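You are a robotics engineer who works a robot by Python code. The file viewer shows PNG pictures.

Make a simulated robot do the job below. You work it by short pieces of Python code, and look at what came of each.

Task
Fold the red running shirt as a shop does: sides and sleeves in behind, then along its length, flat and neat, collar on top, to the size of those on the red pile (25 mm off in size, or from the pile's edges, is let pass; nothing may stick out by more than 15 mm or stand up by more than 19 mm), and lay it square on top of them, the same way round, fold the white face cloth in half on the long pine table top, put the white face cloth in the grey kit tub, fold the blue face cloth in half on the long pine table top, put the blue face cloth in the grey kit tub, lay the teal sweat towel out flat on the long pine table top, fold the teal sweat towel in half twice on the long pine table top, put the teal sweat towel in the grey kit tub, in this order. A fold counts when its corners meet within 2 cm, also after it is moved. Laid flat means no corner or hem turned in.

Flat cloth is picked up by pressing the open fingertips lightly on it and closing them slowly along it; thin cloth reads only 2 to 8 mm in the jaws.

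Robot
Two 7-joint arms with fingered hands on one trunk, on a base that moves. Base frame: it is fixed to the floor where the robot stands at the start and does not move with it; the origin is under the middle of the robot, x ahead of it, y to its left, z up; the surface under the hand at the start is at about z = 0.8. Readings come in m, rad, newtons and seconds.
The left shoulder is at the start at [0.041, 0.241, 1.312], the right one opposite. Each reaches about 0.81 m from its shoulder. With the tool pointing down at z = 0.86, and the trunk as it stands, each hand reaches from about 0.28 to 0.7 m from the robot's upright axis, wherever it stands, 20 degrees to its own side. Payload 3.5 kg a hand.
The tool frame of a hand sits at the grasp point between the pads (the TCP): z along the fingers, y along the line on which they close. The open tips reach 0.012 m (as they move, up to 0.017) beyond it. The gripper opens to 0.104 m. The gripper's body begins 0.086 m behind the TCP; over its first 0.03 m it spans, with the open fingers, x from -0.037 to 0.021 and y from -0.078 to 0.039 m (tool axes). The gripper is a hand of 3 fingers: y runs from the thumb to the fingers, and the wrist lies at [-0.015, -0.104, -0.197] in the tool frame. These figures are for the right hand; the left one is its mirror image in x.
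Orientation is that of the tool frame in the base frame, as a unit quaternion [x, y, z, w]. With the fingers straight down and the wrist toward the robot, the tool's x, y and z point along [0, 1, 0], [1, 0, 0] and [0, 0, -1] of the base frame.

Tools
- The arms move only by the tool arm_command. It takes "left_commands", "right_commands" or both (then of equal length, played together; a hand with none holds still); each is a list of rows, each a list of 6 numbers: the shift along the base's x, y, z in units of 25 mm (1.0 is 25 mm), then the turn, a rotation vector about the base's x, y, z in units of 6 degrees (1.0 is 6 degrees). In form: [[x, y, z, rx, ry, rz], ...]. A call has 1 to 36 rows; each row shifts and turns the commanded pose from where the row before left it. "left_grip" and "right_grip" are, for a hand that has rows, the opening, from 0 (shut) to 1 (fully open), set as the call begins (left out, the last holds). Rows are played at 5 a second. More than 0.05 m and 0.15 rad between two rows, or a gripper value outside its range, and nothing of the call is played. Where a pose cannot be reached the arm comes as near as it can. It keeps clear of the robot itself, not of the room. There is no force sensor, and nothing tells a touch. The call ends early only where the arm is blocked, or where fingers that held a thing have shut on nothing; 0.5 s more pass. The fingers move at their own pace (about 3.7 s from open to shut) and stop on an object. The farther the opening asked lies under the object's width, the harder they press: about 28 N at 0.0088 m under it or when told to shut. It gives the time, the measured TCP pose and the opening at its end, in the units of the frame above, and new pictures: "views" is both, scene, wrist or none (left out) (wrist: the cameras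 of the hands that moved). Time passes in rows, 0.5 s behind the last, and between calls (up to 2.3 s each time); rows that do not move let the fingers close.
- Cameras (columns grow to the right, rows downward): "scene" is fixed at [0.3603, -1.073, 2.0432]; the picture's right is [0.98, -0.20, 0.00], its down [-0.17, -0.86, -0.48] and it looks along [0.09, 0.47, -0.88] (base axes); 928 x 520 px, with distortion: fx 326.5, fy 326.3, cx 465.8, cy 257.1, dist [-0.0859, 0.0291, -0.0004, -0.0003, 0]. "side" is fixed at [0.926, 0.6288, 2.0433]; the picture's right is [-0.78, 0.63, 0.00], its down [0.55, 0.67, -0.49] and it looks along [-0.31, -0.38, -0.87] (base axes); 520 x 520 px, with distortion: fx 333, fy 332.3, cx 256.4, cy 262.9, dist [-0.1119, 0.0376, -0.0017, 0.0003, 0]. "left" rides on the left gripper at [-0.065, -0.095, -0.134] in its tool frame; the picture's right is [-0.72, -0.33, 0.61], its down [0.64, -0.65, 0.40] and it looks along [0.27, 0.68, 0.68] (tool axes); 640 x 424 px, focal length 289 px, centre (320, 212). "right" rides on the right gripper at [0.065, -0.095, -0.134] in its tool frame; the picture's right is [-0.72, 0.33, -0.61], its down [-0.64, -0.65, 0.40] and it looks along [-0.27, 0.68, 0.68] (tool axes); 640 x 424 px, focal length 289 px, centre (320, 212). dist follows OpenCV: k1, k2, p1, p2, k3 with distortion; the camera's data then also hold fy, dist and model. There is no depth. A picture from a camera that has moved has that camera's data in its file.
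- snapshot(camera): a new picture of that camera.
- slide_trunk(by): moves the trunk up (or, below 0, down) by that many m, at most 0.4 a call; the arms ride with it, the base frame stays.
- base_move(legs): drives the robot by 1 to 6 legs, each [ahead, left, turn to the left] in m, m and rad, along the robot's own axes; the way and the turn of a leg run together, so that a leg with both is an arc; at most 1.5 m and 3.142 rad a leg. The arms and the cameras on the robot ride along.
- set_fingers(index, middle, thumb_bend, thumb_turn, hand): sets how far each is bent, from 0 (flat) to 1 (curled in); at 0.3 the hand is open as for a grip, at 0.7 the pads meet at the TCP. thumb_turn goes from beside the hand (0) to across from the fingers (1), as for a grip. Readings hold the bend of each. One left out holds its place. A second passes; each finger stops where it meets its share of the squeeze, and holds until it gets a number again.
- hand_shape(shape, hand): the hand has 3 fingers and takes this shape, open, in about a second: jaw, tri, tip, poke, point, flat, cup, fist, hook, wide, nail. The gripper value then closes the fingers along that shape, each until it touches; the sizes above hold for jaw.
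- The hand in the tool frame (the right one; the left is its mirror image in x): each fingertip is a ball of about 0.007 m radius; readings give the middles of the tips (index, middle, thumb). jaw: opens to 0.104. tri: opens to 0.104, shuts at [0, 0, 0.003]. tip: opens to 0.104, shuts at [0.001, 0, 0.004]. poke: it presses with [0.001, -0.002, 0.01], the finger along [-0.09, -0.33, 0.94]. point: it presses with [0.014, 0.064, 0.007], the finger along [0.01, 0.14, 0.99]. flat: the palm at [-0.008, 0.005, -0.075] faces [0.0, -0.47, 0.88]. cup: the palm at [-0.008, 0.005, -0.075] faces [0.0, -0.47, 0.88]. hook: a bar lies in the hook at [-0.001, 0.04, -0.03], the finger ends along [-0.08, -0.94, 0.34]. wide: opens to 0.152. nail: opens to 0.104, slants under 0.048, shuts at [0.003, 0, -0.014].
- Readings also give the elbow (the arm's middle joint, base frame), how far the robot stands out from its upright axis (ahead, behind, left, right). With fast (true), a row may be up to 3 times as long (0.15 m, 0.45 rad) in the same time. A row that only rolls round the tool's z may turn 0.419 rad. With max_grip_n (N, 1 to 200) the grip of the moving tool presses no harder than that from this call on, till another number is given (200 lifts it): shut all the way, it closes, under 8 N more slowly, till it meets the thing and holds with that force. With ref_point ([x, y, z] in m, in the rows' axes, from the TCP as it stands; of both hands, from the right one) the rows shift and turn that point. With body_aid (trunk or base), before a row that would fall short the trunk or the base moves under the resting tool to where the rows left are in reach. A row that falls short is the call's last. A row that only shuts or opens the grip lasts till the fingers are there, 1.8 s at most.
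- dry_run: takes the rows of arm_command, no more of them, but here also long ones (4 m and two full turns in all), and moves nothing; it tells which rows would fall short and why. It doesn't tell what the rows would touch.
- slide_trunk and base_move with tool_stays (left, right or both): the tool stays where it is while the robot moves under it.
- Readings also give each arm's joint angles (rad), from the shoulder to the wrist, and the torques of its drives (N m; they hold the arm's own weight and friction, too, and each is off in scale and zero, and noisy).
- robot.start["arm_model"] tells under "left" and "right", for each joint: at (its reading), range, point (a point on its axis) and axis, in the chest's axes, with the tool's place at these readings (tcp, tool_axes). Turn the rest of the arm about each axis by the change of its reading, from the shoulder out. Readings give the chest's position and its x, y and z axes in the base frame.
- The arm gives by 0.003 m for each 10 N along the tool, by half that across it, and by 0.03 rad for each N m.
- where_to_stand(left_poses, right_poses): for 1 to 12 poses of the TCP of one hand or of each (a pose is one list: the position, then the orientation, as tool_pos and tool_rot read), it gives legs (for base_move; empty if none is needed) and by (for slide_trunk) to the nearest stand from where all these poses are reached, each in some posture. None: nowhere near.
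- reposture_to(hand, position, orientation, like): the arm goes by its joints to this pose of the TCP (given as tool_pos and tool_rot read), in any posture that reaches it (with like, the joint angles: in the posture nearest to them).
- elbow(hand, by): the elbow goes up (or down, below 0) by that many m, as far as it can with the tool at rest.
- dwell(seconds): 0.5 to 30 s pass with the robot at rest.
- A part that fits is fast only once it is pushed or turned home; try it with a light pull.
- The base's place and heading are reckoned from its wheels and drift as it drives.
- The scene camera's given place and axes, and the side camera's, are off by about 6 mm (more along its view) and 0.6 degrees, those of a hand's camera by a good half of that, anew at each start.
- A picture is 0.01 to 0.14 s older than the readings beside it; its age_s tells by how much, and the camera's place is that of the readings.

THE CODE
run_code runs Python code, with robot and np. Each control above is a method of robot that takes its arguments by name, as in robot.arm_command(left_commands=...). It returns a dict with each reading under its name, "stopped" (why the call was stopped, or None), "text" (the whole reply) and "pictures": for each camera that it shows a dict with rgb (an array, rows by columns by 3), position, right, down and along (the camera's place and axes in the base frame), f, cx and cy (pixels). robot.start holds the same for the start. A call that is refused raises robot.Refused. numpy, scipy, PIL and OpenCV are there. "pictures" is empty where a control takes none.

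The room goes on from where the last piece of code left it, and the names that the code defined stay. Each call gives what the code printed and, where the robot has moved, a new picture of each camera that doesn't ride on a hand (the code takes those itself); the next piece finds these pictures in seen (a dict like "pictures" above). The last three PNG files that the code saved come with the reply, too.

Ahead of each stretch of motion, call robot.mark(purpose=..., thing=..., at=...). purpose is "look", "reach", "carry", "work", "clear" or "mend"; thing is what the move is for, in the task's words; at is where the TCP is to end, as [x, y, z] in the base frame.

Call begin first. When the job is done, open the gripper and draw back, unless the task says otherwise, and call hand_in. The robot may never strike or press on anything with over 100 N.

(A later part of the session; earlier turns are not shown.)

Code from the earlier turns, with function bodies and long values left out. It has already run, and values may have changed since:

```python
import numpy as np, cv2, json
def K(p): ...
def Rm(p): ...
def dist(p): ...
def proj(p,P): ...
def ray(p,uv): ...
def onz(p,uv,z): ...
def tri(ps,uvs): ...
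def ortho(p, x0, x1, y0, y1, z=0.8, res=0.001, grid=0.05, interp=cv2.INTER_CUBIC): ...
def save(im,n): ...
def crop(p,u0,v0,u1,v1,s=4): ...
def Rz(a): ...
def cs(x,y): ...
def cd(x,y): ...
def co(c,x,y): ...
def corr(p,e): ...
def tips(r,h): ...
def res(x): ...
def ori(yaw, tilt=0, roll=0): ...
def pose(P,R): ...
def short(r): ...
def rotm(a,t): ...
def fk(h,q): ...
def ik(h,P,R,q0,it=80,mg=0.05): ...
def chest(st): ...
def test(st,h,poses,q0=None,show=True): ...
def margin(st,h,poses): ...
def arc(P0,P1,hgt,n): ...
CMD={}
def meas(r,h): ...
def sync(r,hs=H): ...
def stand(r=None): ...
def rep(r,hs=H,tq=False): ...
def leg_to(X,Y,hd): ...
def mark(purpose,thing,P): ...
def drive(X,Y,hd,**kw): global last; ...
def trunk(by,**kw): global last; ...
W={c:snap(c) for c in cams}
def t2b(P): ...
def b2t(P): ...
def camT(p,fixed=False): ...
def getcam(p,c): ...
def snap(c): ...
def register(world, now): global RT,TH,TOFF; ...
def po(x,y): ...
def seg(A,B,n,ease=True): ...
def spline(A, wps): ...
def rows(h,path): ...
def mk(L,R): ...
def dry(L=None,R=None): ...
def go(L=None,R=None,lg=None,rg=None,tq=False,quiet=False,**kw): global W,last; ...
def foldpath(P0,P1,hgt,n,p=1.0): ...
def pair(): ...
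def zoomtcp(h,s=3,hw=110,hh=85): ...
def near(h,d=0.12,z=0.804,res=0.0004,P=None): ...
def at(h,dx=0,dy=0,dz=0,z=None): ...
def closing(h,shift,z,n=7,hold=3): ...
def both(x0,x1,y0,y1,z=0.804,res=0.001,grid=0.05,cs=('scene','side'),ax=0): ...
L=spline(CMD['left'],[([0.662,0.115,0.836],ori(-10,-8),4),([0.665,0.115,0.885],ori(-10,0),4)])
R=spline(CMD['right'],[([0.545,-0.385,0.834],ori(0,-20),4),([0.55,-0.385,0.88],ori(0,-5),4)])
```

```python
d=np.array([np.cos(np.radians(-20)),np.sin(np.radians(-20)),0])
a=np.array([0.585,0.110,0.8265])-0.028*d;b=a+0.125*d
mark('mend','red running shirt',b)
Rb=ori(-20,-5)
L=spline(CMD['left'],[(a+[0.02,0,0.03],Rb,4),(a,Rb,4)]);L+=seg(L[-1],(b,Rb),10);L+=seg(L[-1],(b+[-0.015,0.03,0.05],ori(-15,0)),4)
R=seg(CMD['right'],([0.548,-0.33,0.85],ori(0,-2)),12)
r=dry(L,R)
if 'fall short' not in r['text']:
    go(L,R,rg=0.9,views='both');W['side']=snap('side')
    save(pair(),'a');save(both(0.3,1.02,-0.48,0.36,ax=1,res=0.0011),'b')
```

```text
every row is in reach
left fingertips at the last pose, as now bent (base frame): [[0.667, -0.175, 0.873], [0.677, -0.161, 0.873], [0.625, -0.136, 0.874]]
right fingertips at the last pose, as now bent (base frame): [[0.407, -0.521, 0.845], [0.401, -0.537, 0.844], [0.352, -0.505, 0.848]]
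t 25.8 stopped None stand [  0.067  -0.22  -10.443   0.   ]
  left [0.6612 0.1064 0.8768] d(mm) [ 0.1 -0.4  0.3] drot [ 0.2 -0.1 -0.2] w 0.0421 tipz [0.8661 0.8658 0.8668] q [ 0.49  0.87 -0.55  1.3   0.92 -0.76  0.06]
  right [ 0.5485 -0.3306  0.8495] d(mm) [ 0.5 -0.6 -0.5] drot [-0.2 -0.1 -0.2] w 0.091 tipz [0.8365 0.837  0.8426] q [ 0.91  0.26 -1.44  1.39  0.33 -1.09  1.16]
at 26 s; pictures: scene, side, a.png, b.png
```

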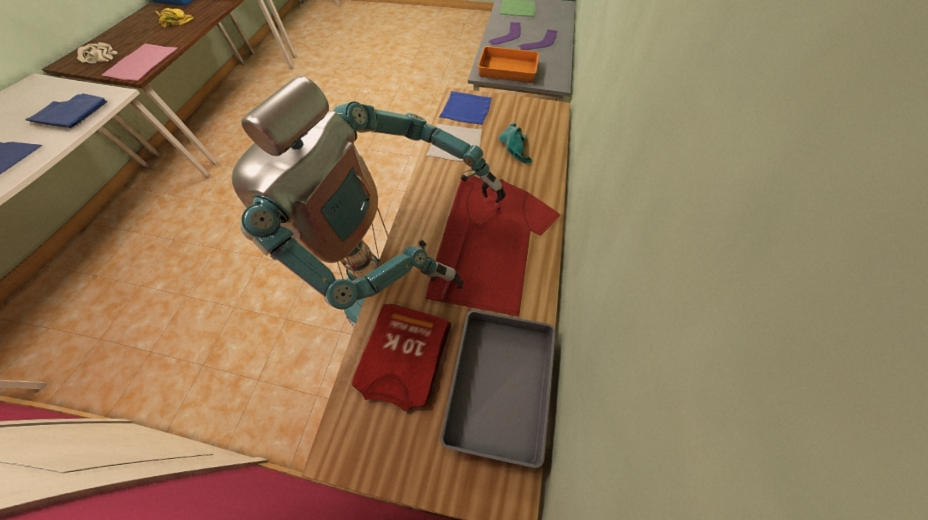

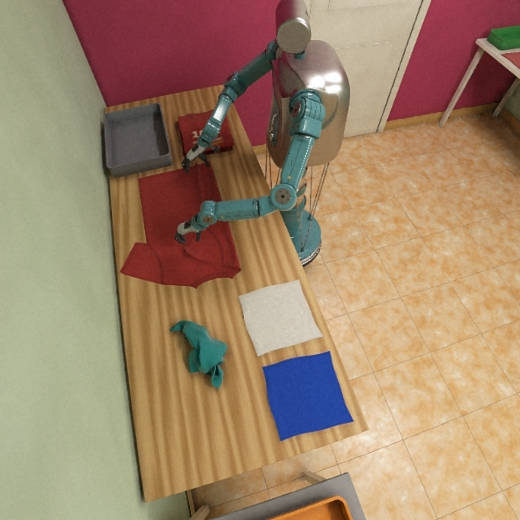

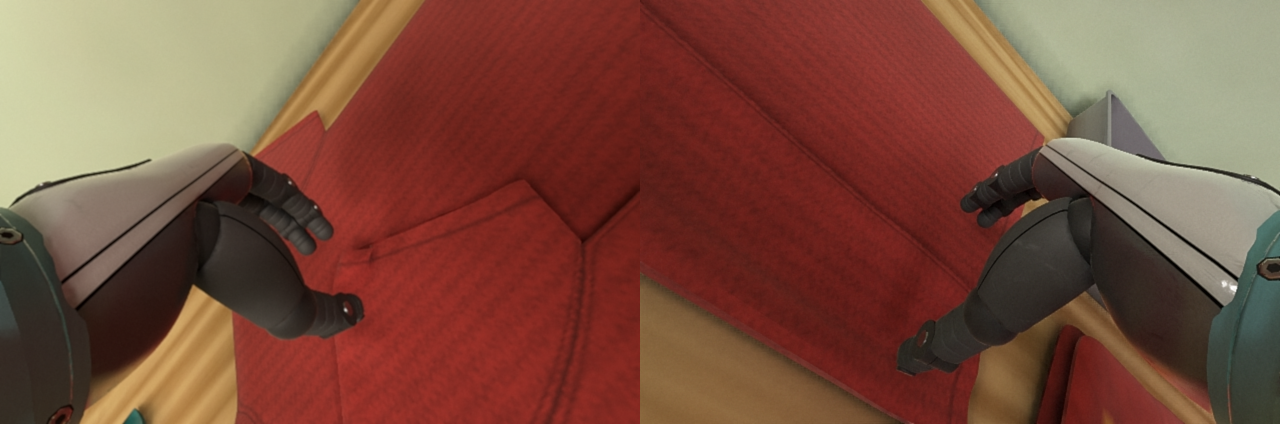

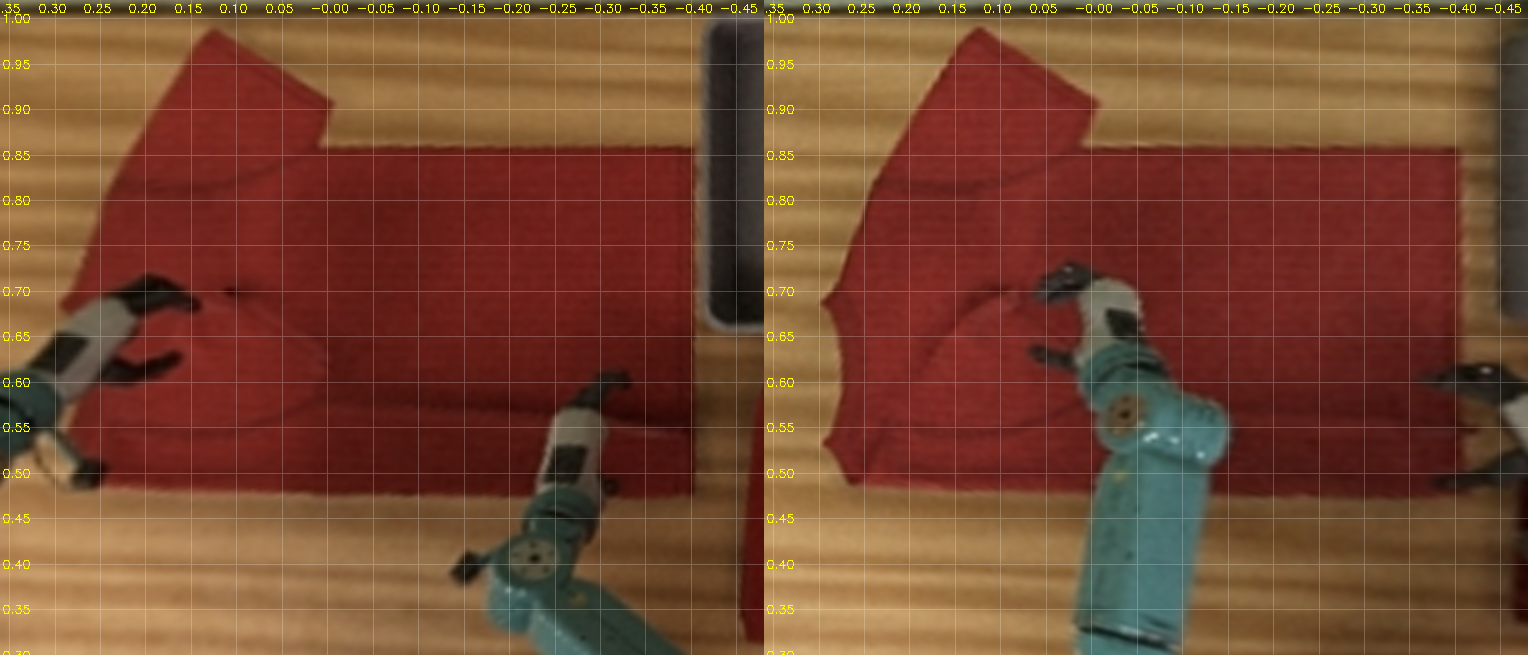

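```python
mark('reach','red running shirt',[0.566,0.205,0.8125])
R=spline(CMD['right'],[([0.475,-0.384,0.845],ori(0,-4),5),([0.468,-0.388,0.8265],ori(0,-4),3)]);R+=seg(R[-1],([0.552,-0.385,0.825],ori(0,-2)),8);R+=seg(R[-1],([0.552,-0.38,0.8128],ori(0,0)),3)
L=seg(CMD['left'],([0.566,0.205,0.84],ori(0,0)),14);L+=seg(L[-1],([0.566,0.205,0.8125],ori(0,0)),5)
r=dry(L,R)
if 'fall short' not in r['text']:
    go(L,R,lg=1.0,views='both',tq=True);W['side']=snap('side')
    save(pair(),'a');save(both(0.3,1.02,-0.48,0.36,ax=1,res=0.0011),'b')
```

```text
every row is in reach
left fingertips at the last pose, as now bent (base frame): [[0.62, -0.043, 0.809], [0.627, -0.027, 0.809], [0.57, -0.016, 0.81]]
right fingertips at the last pose, as now bent (base frame): [[0.416, -0.579, 0.808], [0.41, -0.595, 0.808], [0.314, -0.544, 0.81]]
t 30.1 stopped None stand [  0.067  -0.22  -10.329  -0.   ]
  left [0.5664 0.205  0.8135] d(mm) [0.4 0.  1. ] drot [-0.1 -0.2 -0.4] w 0.0993 tipz [0.8039 0.8024 0.8043] q [ 0.03  1.01 -0.38  1.4   0.76 -0.51  0.42]
    tq [6.09, 6.56, 5.53, 2.43, -0.25, 0.45, 0.19] tips [[-0.006, 0.0592, 0.0028], [0.0111, 0.0582, 0.0043], [-0.0002, -0.0607, 0.002]] bend [0.3, 0.3, 0.33, 0.98]
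  right [ 0.5529 -0.3809  0.8141] d(mm) [ 0.9 -0.9  1.3] drot [ 0.2  0.  -0.1] w 0.0936 tipz [0.8029 0.8033 0.8047] q [ 0.86  0.35 -1.44  1.33  0.29 -0.9   1.15]
    tq [10.01, -0.63, 3.17, 2.46, 0.02, 0.25, -0.04] tips [[0.0056, 0.0538, 0.0042], [-0.0112, 0.0537, 0.0037], [-0.0008, -0.0547, 0.0024]] bend [0.34, 0.34, 0.34, 0.98]
at 30 s; pictures: scene, side, a.png, b.png
```

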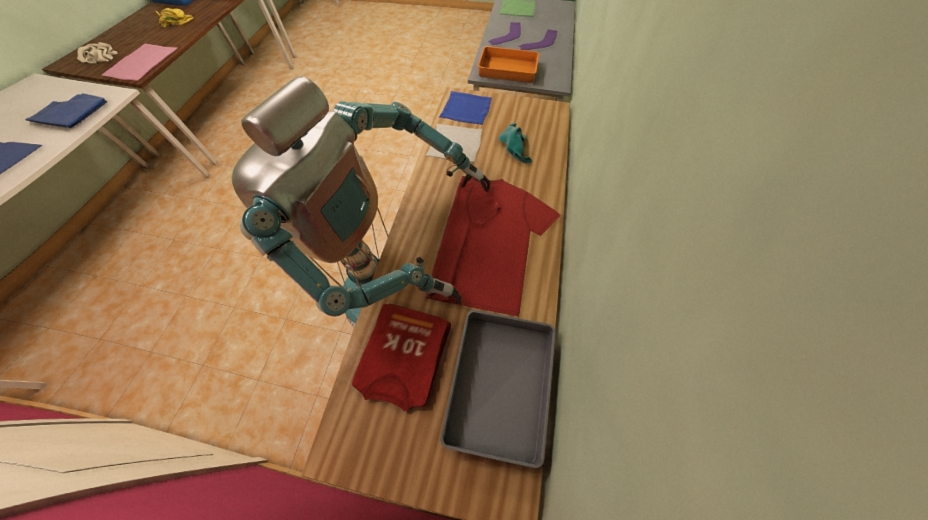

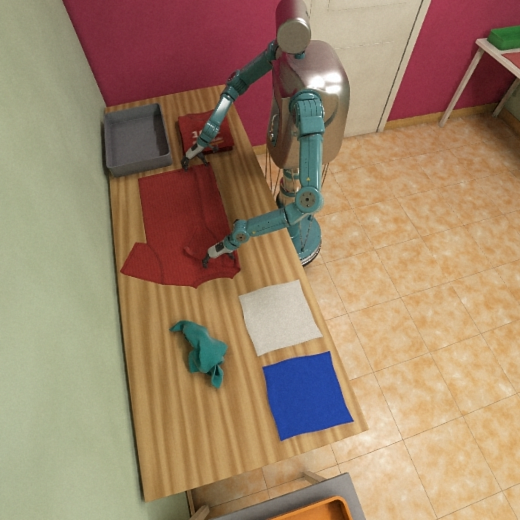

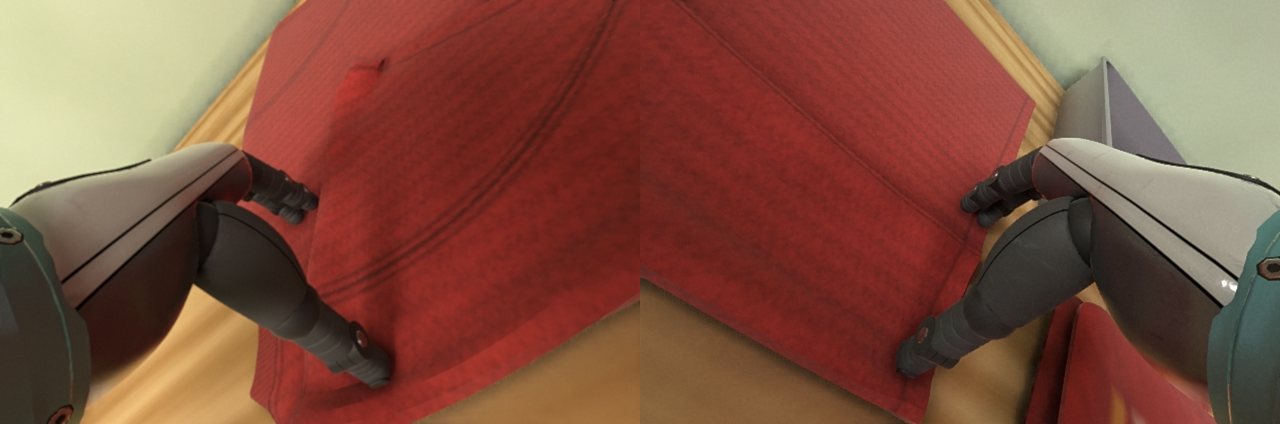

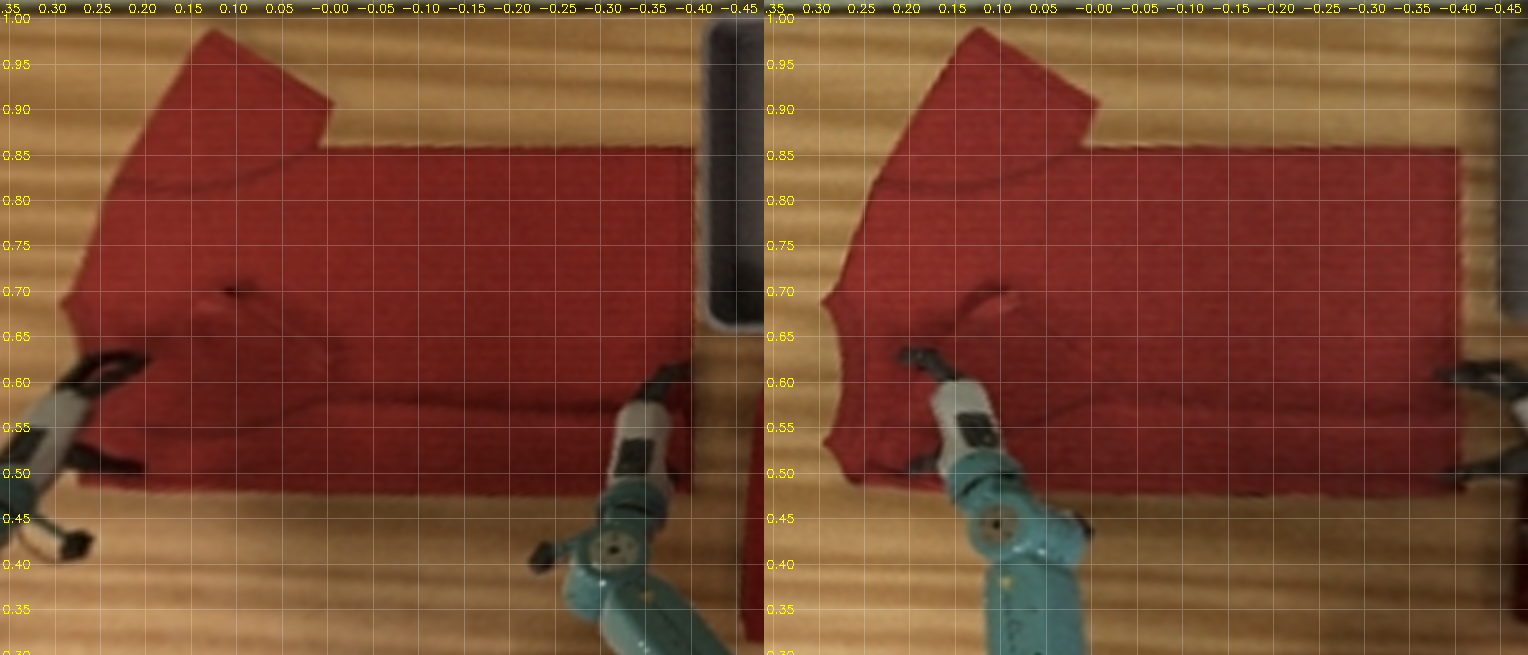

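```python
mark('work','red running shirt',[0.506,0.205,0.8125])
go(seg(CMD['left'],at('left',dx=-0.06),7),seg(CMD['right'],at('right',dx=-0.06),7),views='both',tq=True);W['side']=snap('side')
save(pair(),'a');save(both(0.25,1.02,-0.48,0.36,ax=1,res=0.0011),'b')
```

```text
t 32.0 stopped None stand [  0.067  -0.22  -10.329   0.   ]
  left [0.5065 0.2045 0.8133] d(mm) [ 0.5 -0.5  0.8] drot [-0.1 -0.1 -0.4] w 0.0944 tipz [0.8036 0.8021 0.8048] q [-0.3   1.06 -0.18  1.6   0.58 -0.48  0.62]
    tq [4.62, 6.69, 4.84, 2.2, -0.09, 0.31, 0.09] tips [[-0.006, 0.0592, 0.0028], [0.0111, 0.0582, 0.0043], [-0.0001, -0.0569, 0.0014]] bend [0.3, 0.3, 0.38, 0.97]
  right [ 0.4937 -0.3802  0.814 ] d(mm) [ 1.7 -0.2  1.2] drot [ 0.3 -0.1 -0.1] w 0.0949 tipz [0.8029 0.8033 0.8045] q [ 0.78  0.47 -1.47  1.59  0.17 -1.02  1.26]
    tq [7.55, 0.27, 2.41, 3.0, 0.22, 0.0, -0.07] tips [[0.0056, 0.0538, 0.0042], [-0.0112, 0.0537, 0.0037], [-0.0008, -0.0547, 0.0024]] bend [0.34, 0.34, 0.32, 0.97]
at 33 s; pictures: scene, side, a.png, b.png
```

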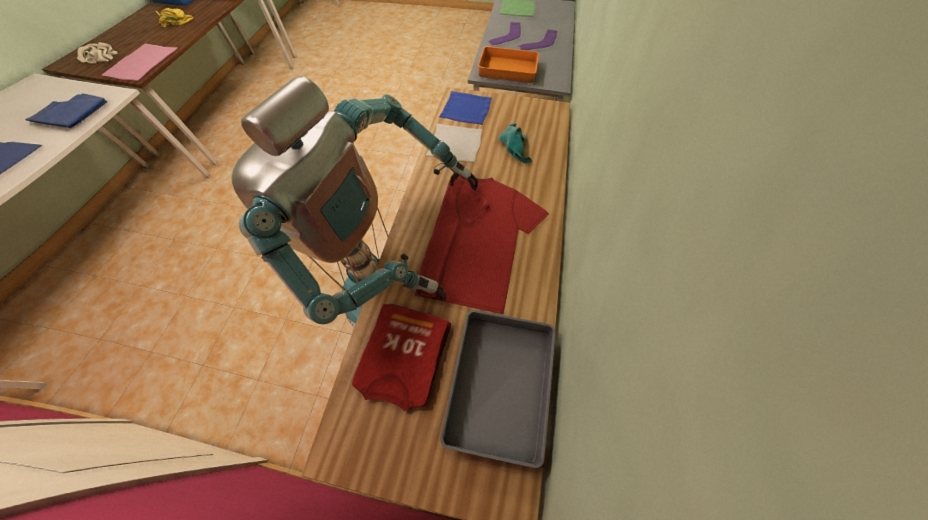

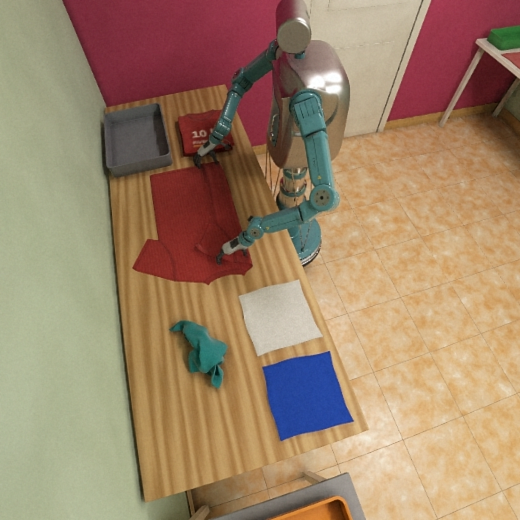

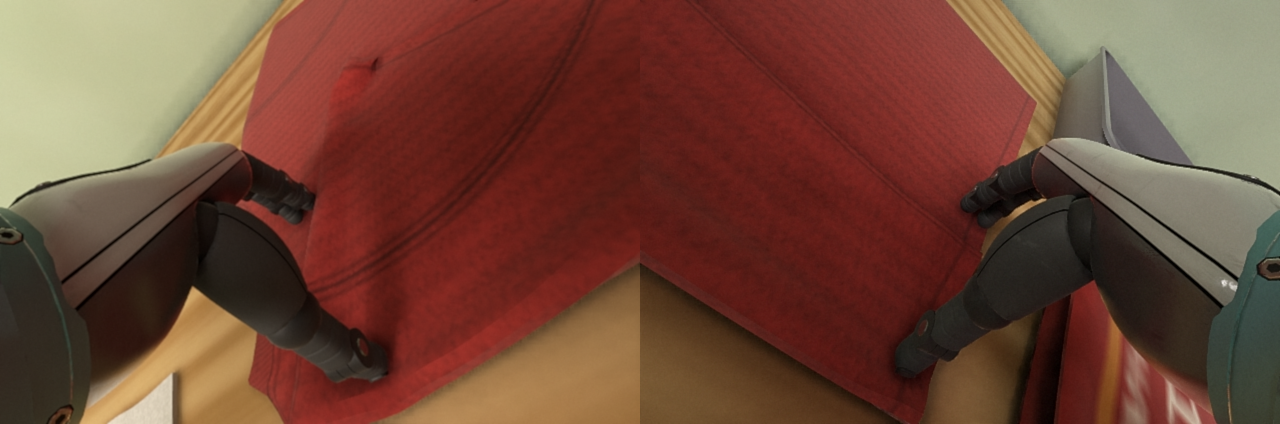

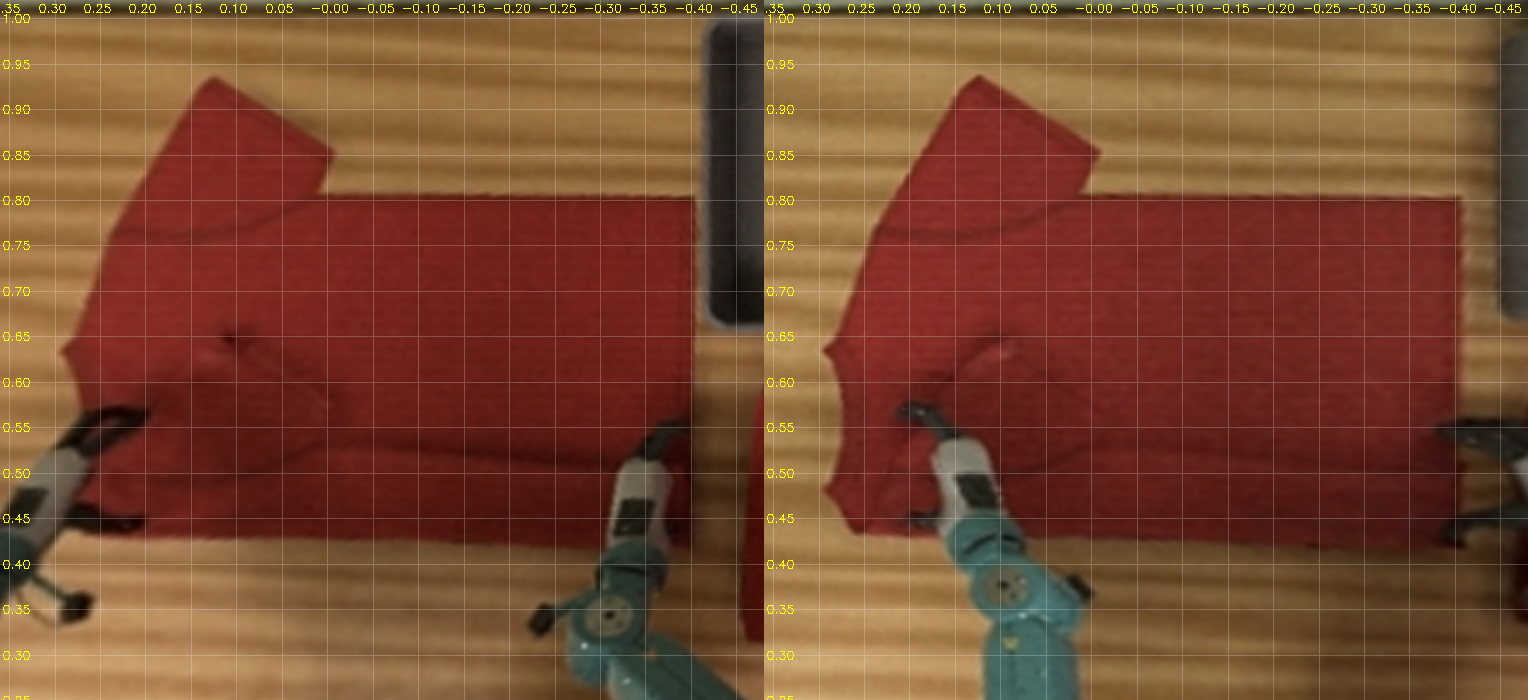

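```python
mark('work','red running shirt',[0.366,0.205,0.8125])
L=seg(CMD['left'],at('left',dx=-0.142),13);R=seg(CMD['right'],at('right',dx=-0.138),13)
r=dry(L,R)
if 'fall short' not in r['text']:
    go(L,R,views='both',tq=True);W['side']=snap('side')
    save(pair(),'a');save(both(0.2,0.9,-0.48,0.36,ax=1,res=0.0011),'b')
```

```text
every row is in reach
left fingertips at the last pose, as now bent (base frame): [[0.462, 0.021, 0.81], [0.468, 0.037, 0.809], [0.357, 0.069, 0.811]]
right fingertips at the last pose, as now bent (base frame): [[0.227, -0.502, 0.808], [0.221, -0.518, 0.808], [0.133, -0.471, 0.808]]
t 37.5 stopped None stand [  0.067  -0.22  -10.329   0.   ]
  left [0.3643 0.2047 0.813 ] d(mm) [ 0.3 -0.3  0.5] drot [-0.1  0.1 -0.4] w 0.0923 tipz [0.8031 0.8016 0.8033] q [-0.95  0.86  0.24  1.9   0.3  -0.38  0.72]
    tq [-3.39, 2.7, 3.28, 2.28, -0.22, 0.3, 0.05] tips [[-0.006, 0.0592, 0.0028], [0.0111, 0.0582, 0.0043], [-0.001, -0.0536, 0.0028]] bend [0.3, 0.3, 0.38, 0.97]
  right [ 0.3549 -0.3802  0.8143] d(mm) [ 0.9 -0.2  1.5] drot [ 0.3  0.2 -0.1] w 0.0863 tipz [0.8026 0.8029 0.8039] q [ 0.55  0.67 -1.54  2.01 -0.13 -1.22  1.43]
    tq [3.78, 2.31, 1.2, 2.9, 0.03, 0.03, -0.04] tips [[0.0059, 0.0478, 0.0045], [-0.0112, 0.0495, 0.0042], [0.0007, -0.0517, 0.0036]] bend [0.39, 0.38, 0.35, 0.98]
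at 39 s; pictures: scene, side, a.png, b.png
```

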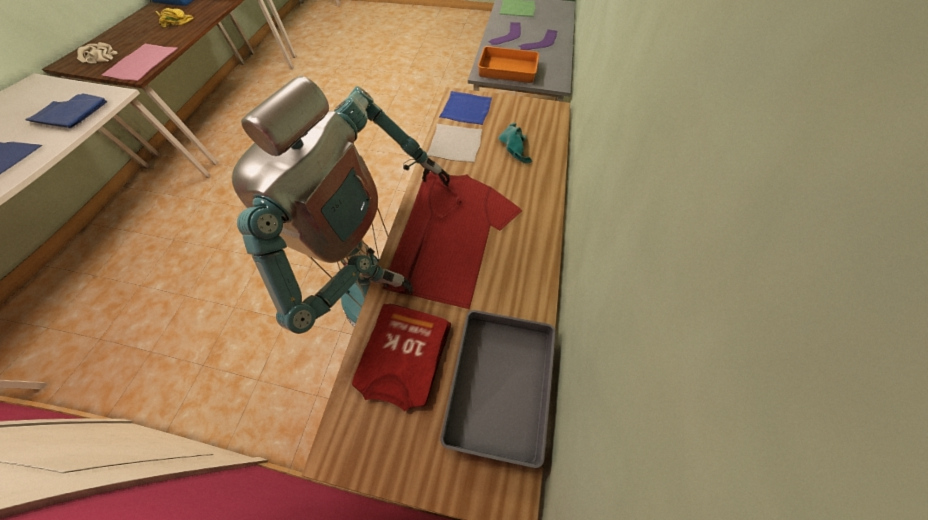

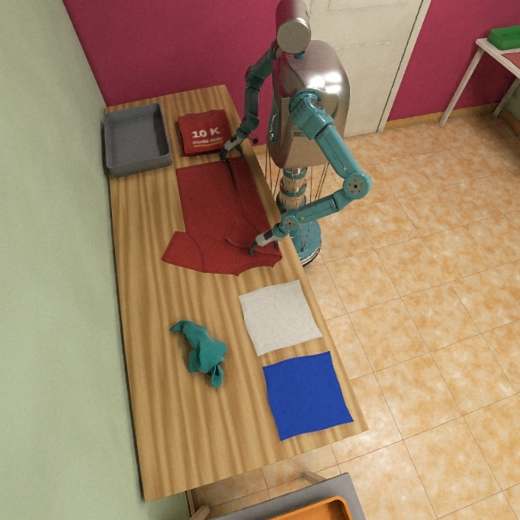

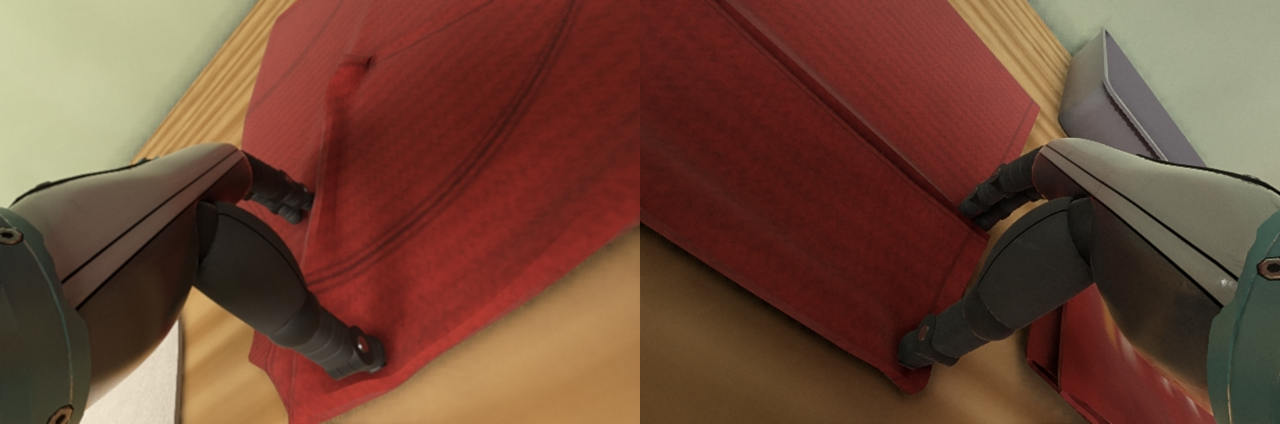

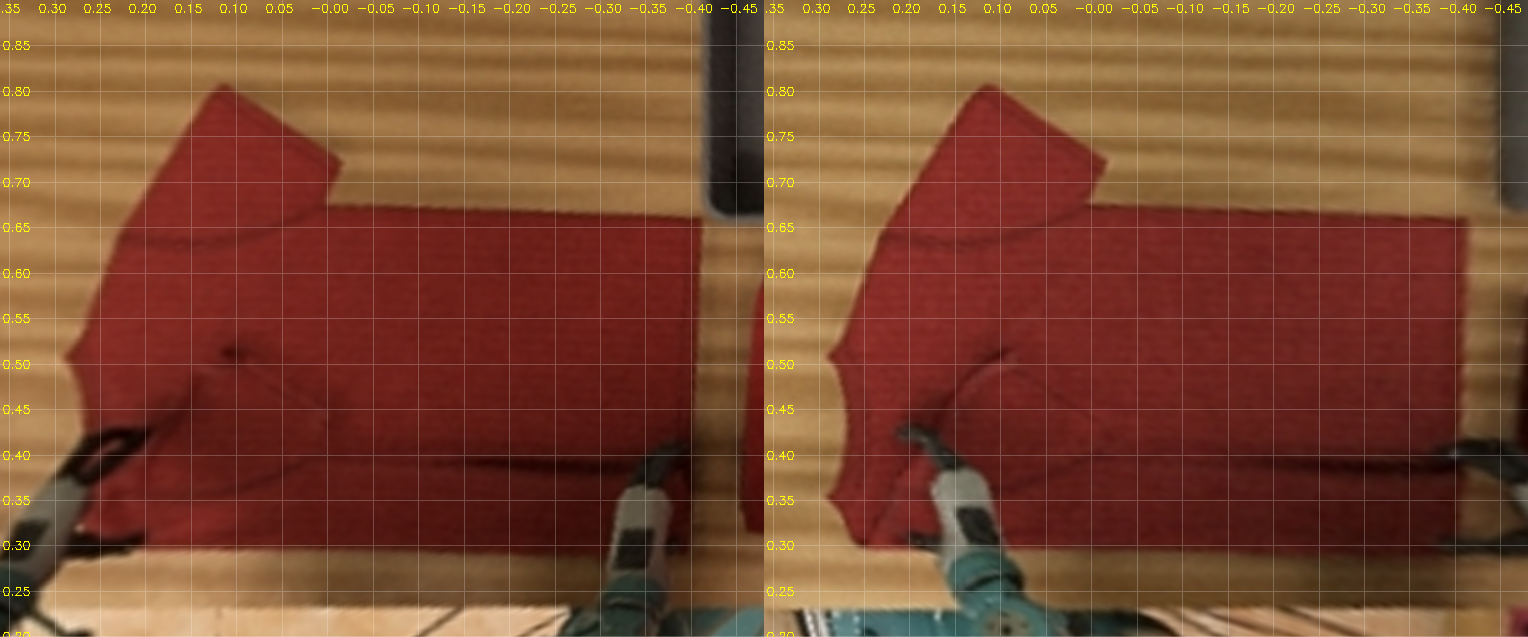

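```python
save(crop(W['right'],0,0,420,424,3),'a')
save(crop(W['left'],220,0,640,424,3),'b')
```

```text
at 39 s; pictures: a.png, b.png
```

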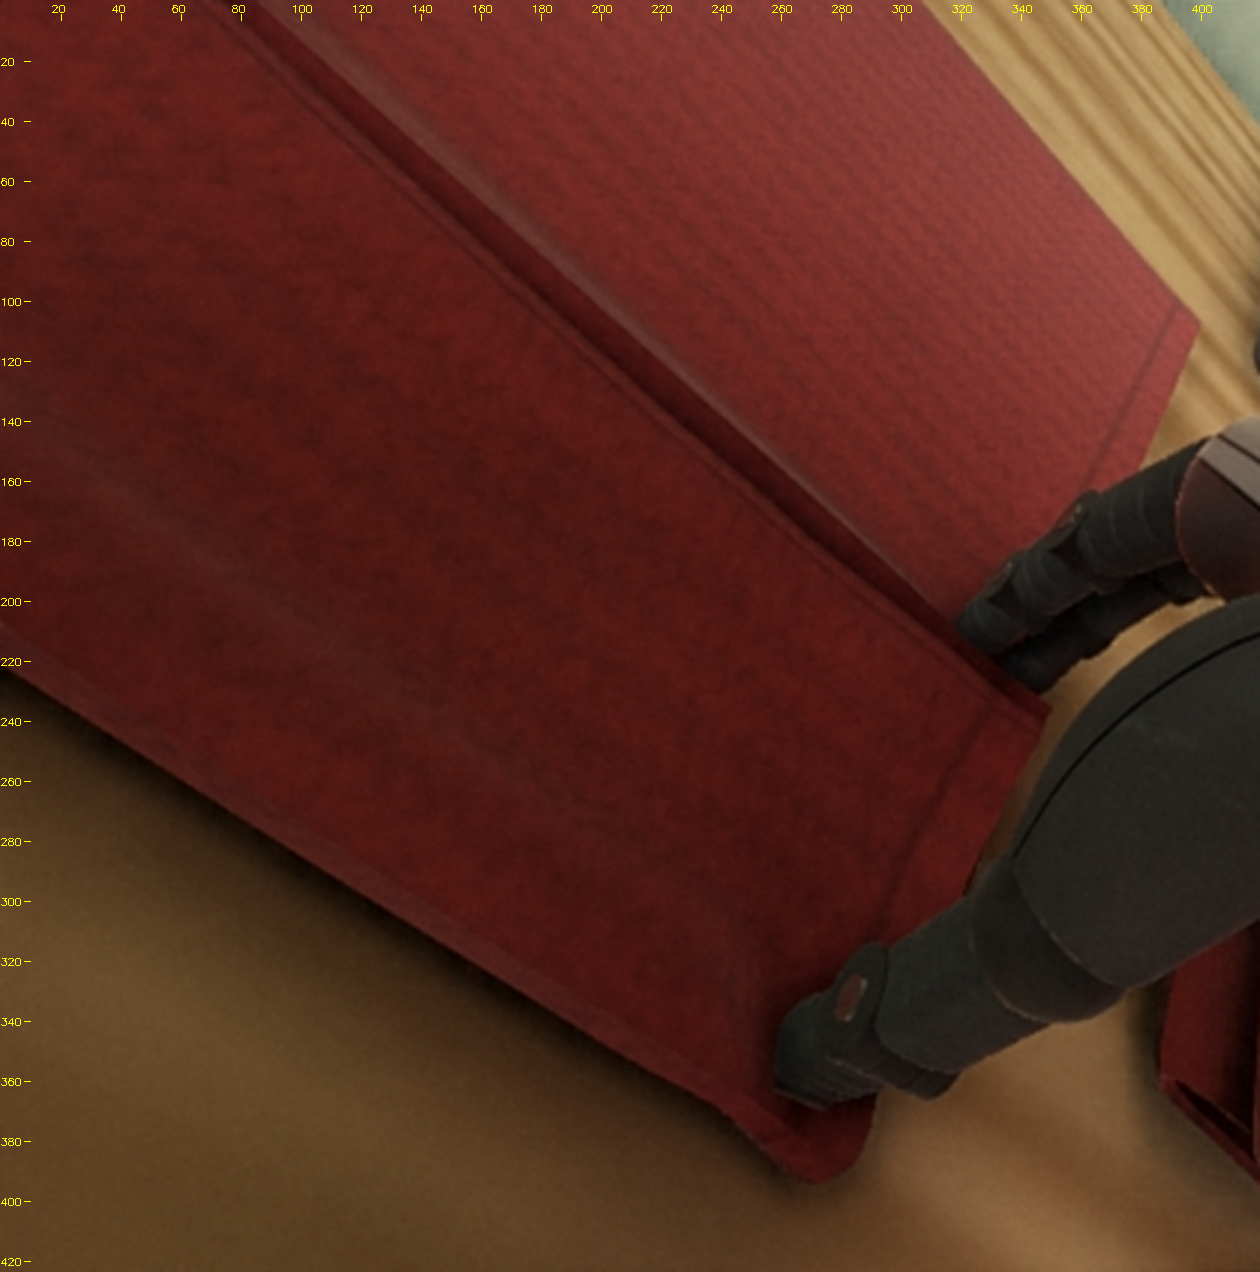

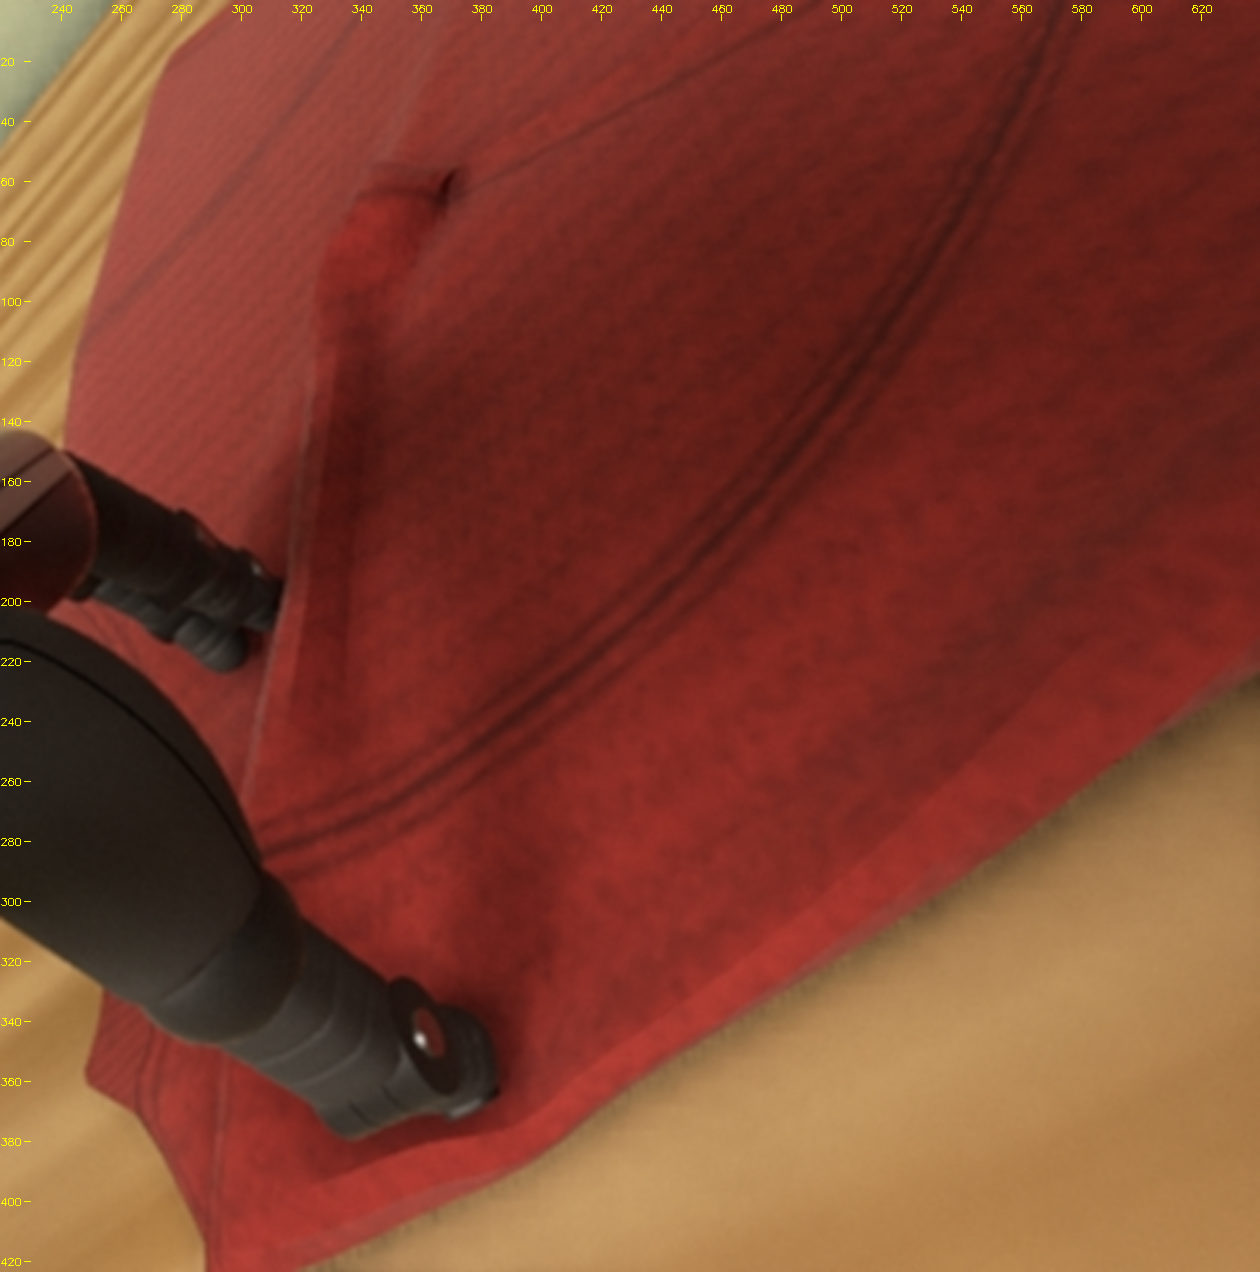

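```python
mark('work','red running shirt',[0.364,-0.38,0.8128])
go(seg(CMD['left'],at('left',dx=0.004,dz=0.001),4),seg(CMD['right'],at('right',dx=0.010),4),rg=1.0)
mark('reach','red running shirt',[0.64,0.12,0.97])
L=spline(CMD['left'],[([0.376,0.207,0.84],ori(0),3),([0.50,0.17,0.92],ori(0),5),([0.67,0.12,0.965],ori(0),6)])
R=spline(CMD['right'],[([0.367,-0.38,0.84],ori(0),3),([0.47,-0.385,0.92],ori(0),5),([0.60,-0.39,0.965],ori(0),6)])
r=dry(L,R)
if 'fall short' not in r['text']:
    go(L[:3],R[:3],quiet=True);go(L[3:],R[3:],lg=0.3,rg=0.3,views='both');W['side']=snap('side')
    save(pair(),'a');save(both(0.2,0.9,-0.48,0.36,ax=1,res=0.0011),'b')
```

```text
t 40.8 stopped None stand [  0.067  -0.22  -10.329  -0.   ]
  left [0.3684 0.2046 0.8139] d(mm) [ 0.4 -0.4  0.4] drot [-0.1  0.1 -0.4] w 0.0936 tipz [0.804  0.8025 0.8047] q [-0.94  0.87  0.24  1.9   0.31 -0.38  0.72]
  right [ 0.3633 -0.3803  0.8137] d(mm) [-0.7 -0.3  0.9] drot [ 0.2  0.  -0.1] w 0.1009 tipz [0.8036 0.8028 0.8062] q [ 0.58  0.66 -1.55  1.99 -0.11 -1.22  1.44]
every row is in reach
left fingertips at the last pose, as now bent (base frame): [[0.713, -0.173, 0.962], [0.72, -0.157, 0.961], [0.61, -0.125, 0.963]]
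right fingertips at the last pose, as now bent (base frame): [[0.46, -0.607, 0.962], [0.456, -0.624, 0.961], [0.349, -0.569, 0.964]]
t 45.8 stopped None stand [ 6.7000e-02 -2.2000e-01 -1.0329e+01  1.0000e-03]
  left [0.6705 0.1194 0.9653] d(mm) [ 0.5 -0.6  0.3] drot [-0.   0.2  0.1] w 0.0322 tipz [0.9539 0.954  0.9554] q [ 0.52  0.92 -0.42  1.53  0.72 -1.08  0.46]
  right [ 0.5999 -0.3906  0.9647] d(mm) [-0.1 -0.6 -0.3] drot [ 0.2  0.1 -0.1] w 0.0296 tipz [0.9538 0.9537 0.9548] q [ 1.09  0.41 -1.3   1.52  0.57 -1.18  0.96]
at 46 s; pictures: scene, side, a.png, b.png
```

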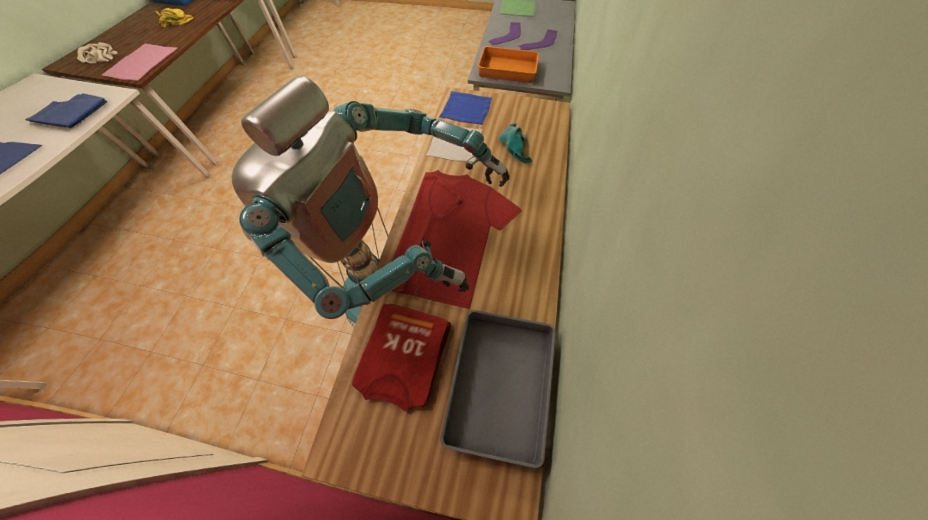

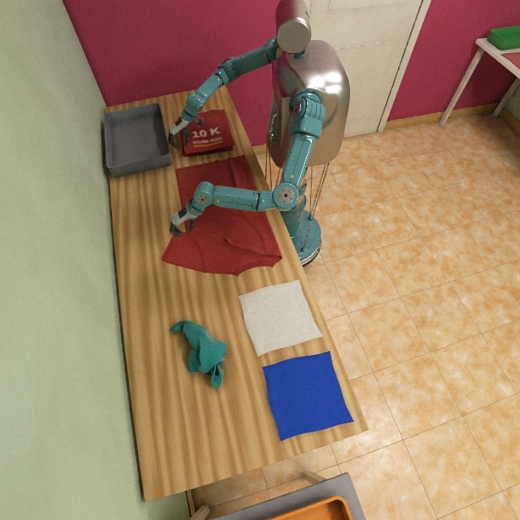

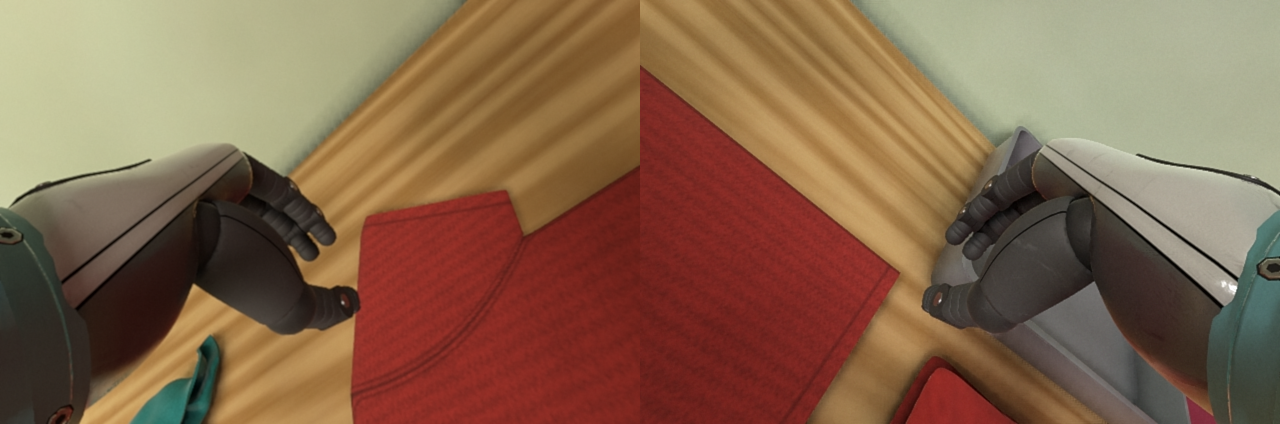

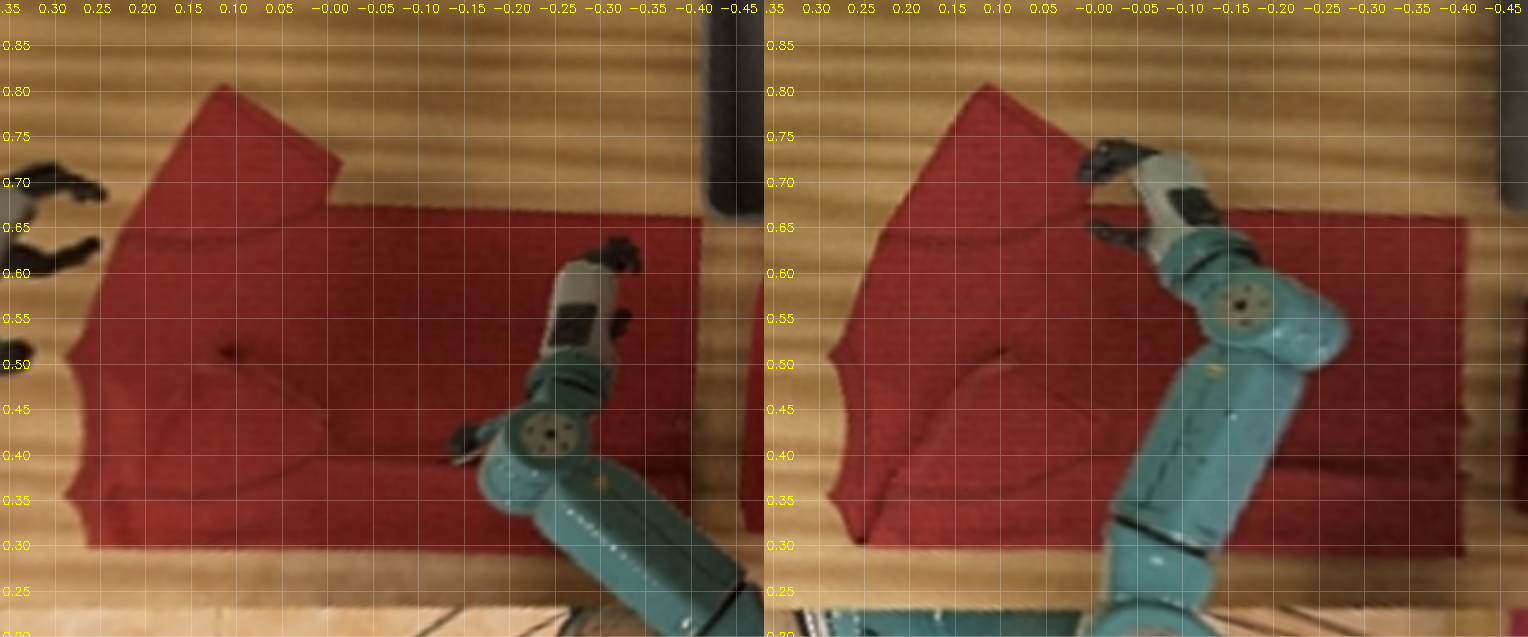

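```python
print(onz(W['left'],[(366,217),(507,190),(524,236),(639,168)],0.804),onz(W['right'],[(259,273),(0,67),(168,423)],0.804))
s=stand()
for dz in(-0.1,-0.12,-0.14):
    st=(s[0],s[1],s[2],dz)
    pts=[([0.778,0.112,0.8125],0),([0.70,0.115,0.92],-5),([0.575,0.12,0.97],-20),([0.46,0.125,0.93],-30),([0.39,0.125,0.83],-30),([0.31,0.11,0.825],-35)]
    print(dz,[round(margin(st,'left',[(p,ori(y))]),3) for p,y in pts],[round(margin(st,'right',[(p,ori(0))]),3) for p in([0.64,-0.39,0.8125],[0.56,-0.39,0.87],[0.44,-0.39,0.825])])
save(crop(W['side'],165,145,255,215,12),'a')
```

```text
[[ 0.80834219  0.1185238   0.804     ]
 [ 0.72234851 -0.0144439   0.804     ]
 [ 0.6772705   0.00693285  0.804     ]
 [ 0.67136236 -0.08791889  0.804     ]] [[ 0.66206555 -0.40854793  0.804     ]
 [ 0.67160304 -0.10935299  0.804     ]
 [ 0.51358996 -0.40673848  0.804     ]]
-0.1 [np.float64(0.005), np.float64(0.104), np.float64(0.121), np.float64(0.052), np.float64(0.052), np.float64(0.02)] [np.float64(0.062), np.float64(0.157), np.float64(0.086)]
-0.12 [np.float64(0.012), np.float64(0.107), np.float64(0.119), np.float64(0.047), np.float64(0.04), np.float64(0.006)] [np.float64(0.07), np.float64(0.164), np.float64(0.075)]
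-0.14 [np.float64(0.018), np.float64(0.11), np.float64(0.118), np.float64(0.043), np.float64(0.029), np.float64(-0.007)] [np.float64(0.076), np.float64(0.159), np.float64(0.065)]
at 46 s; pictures: a.png
```

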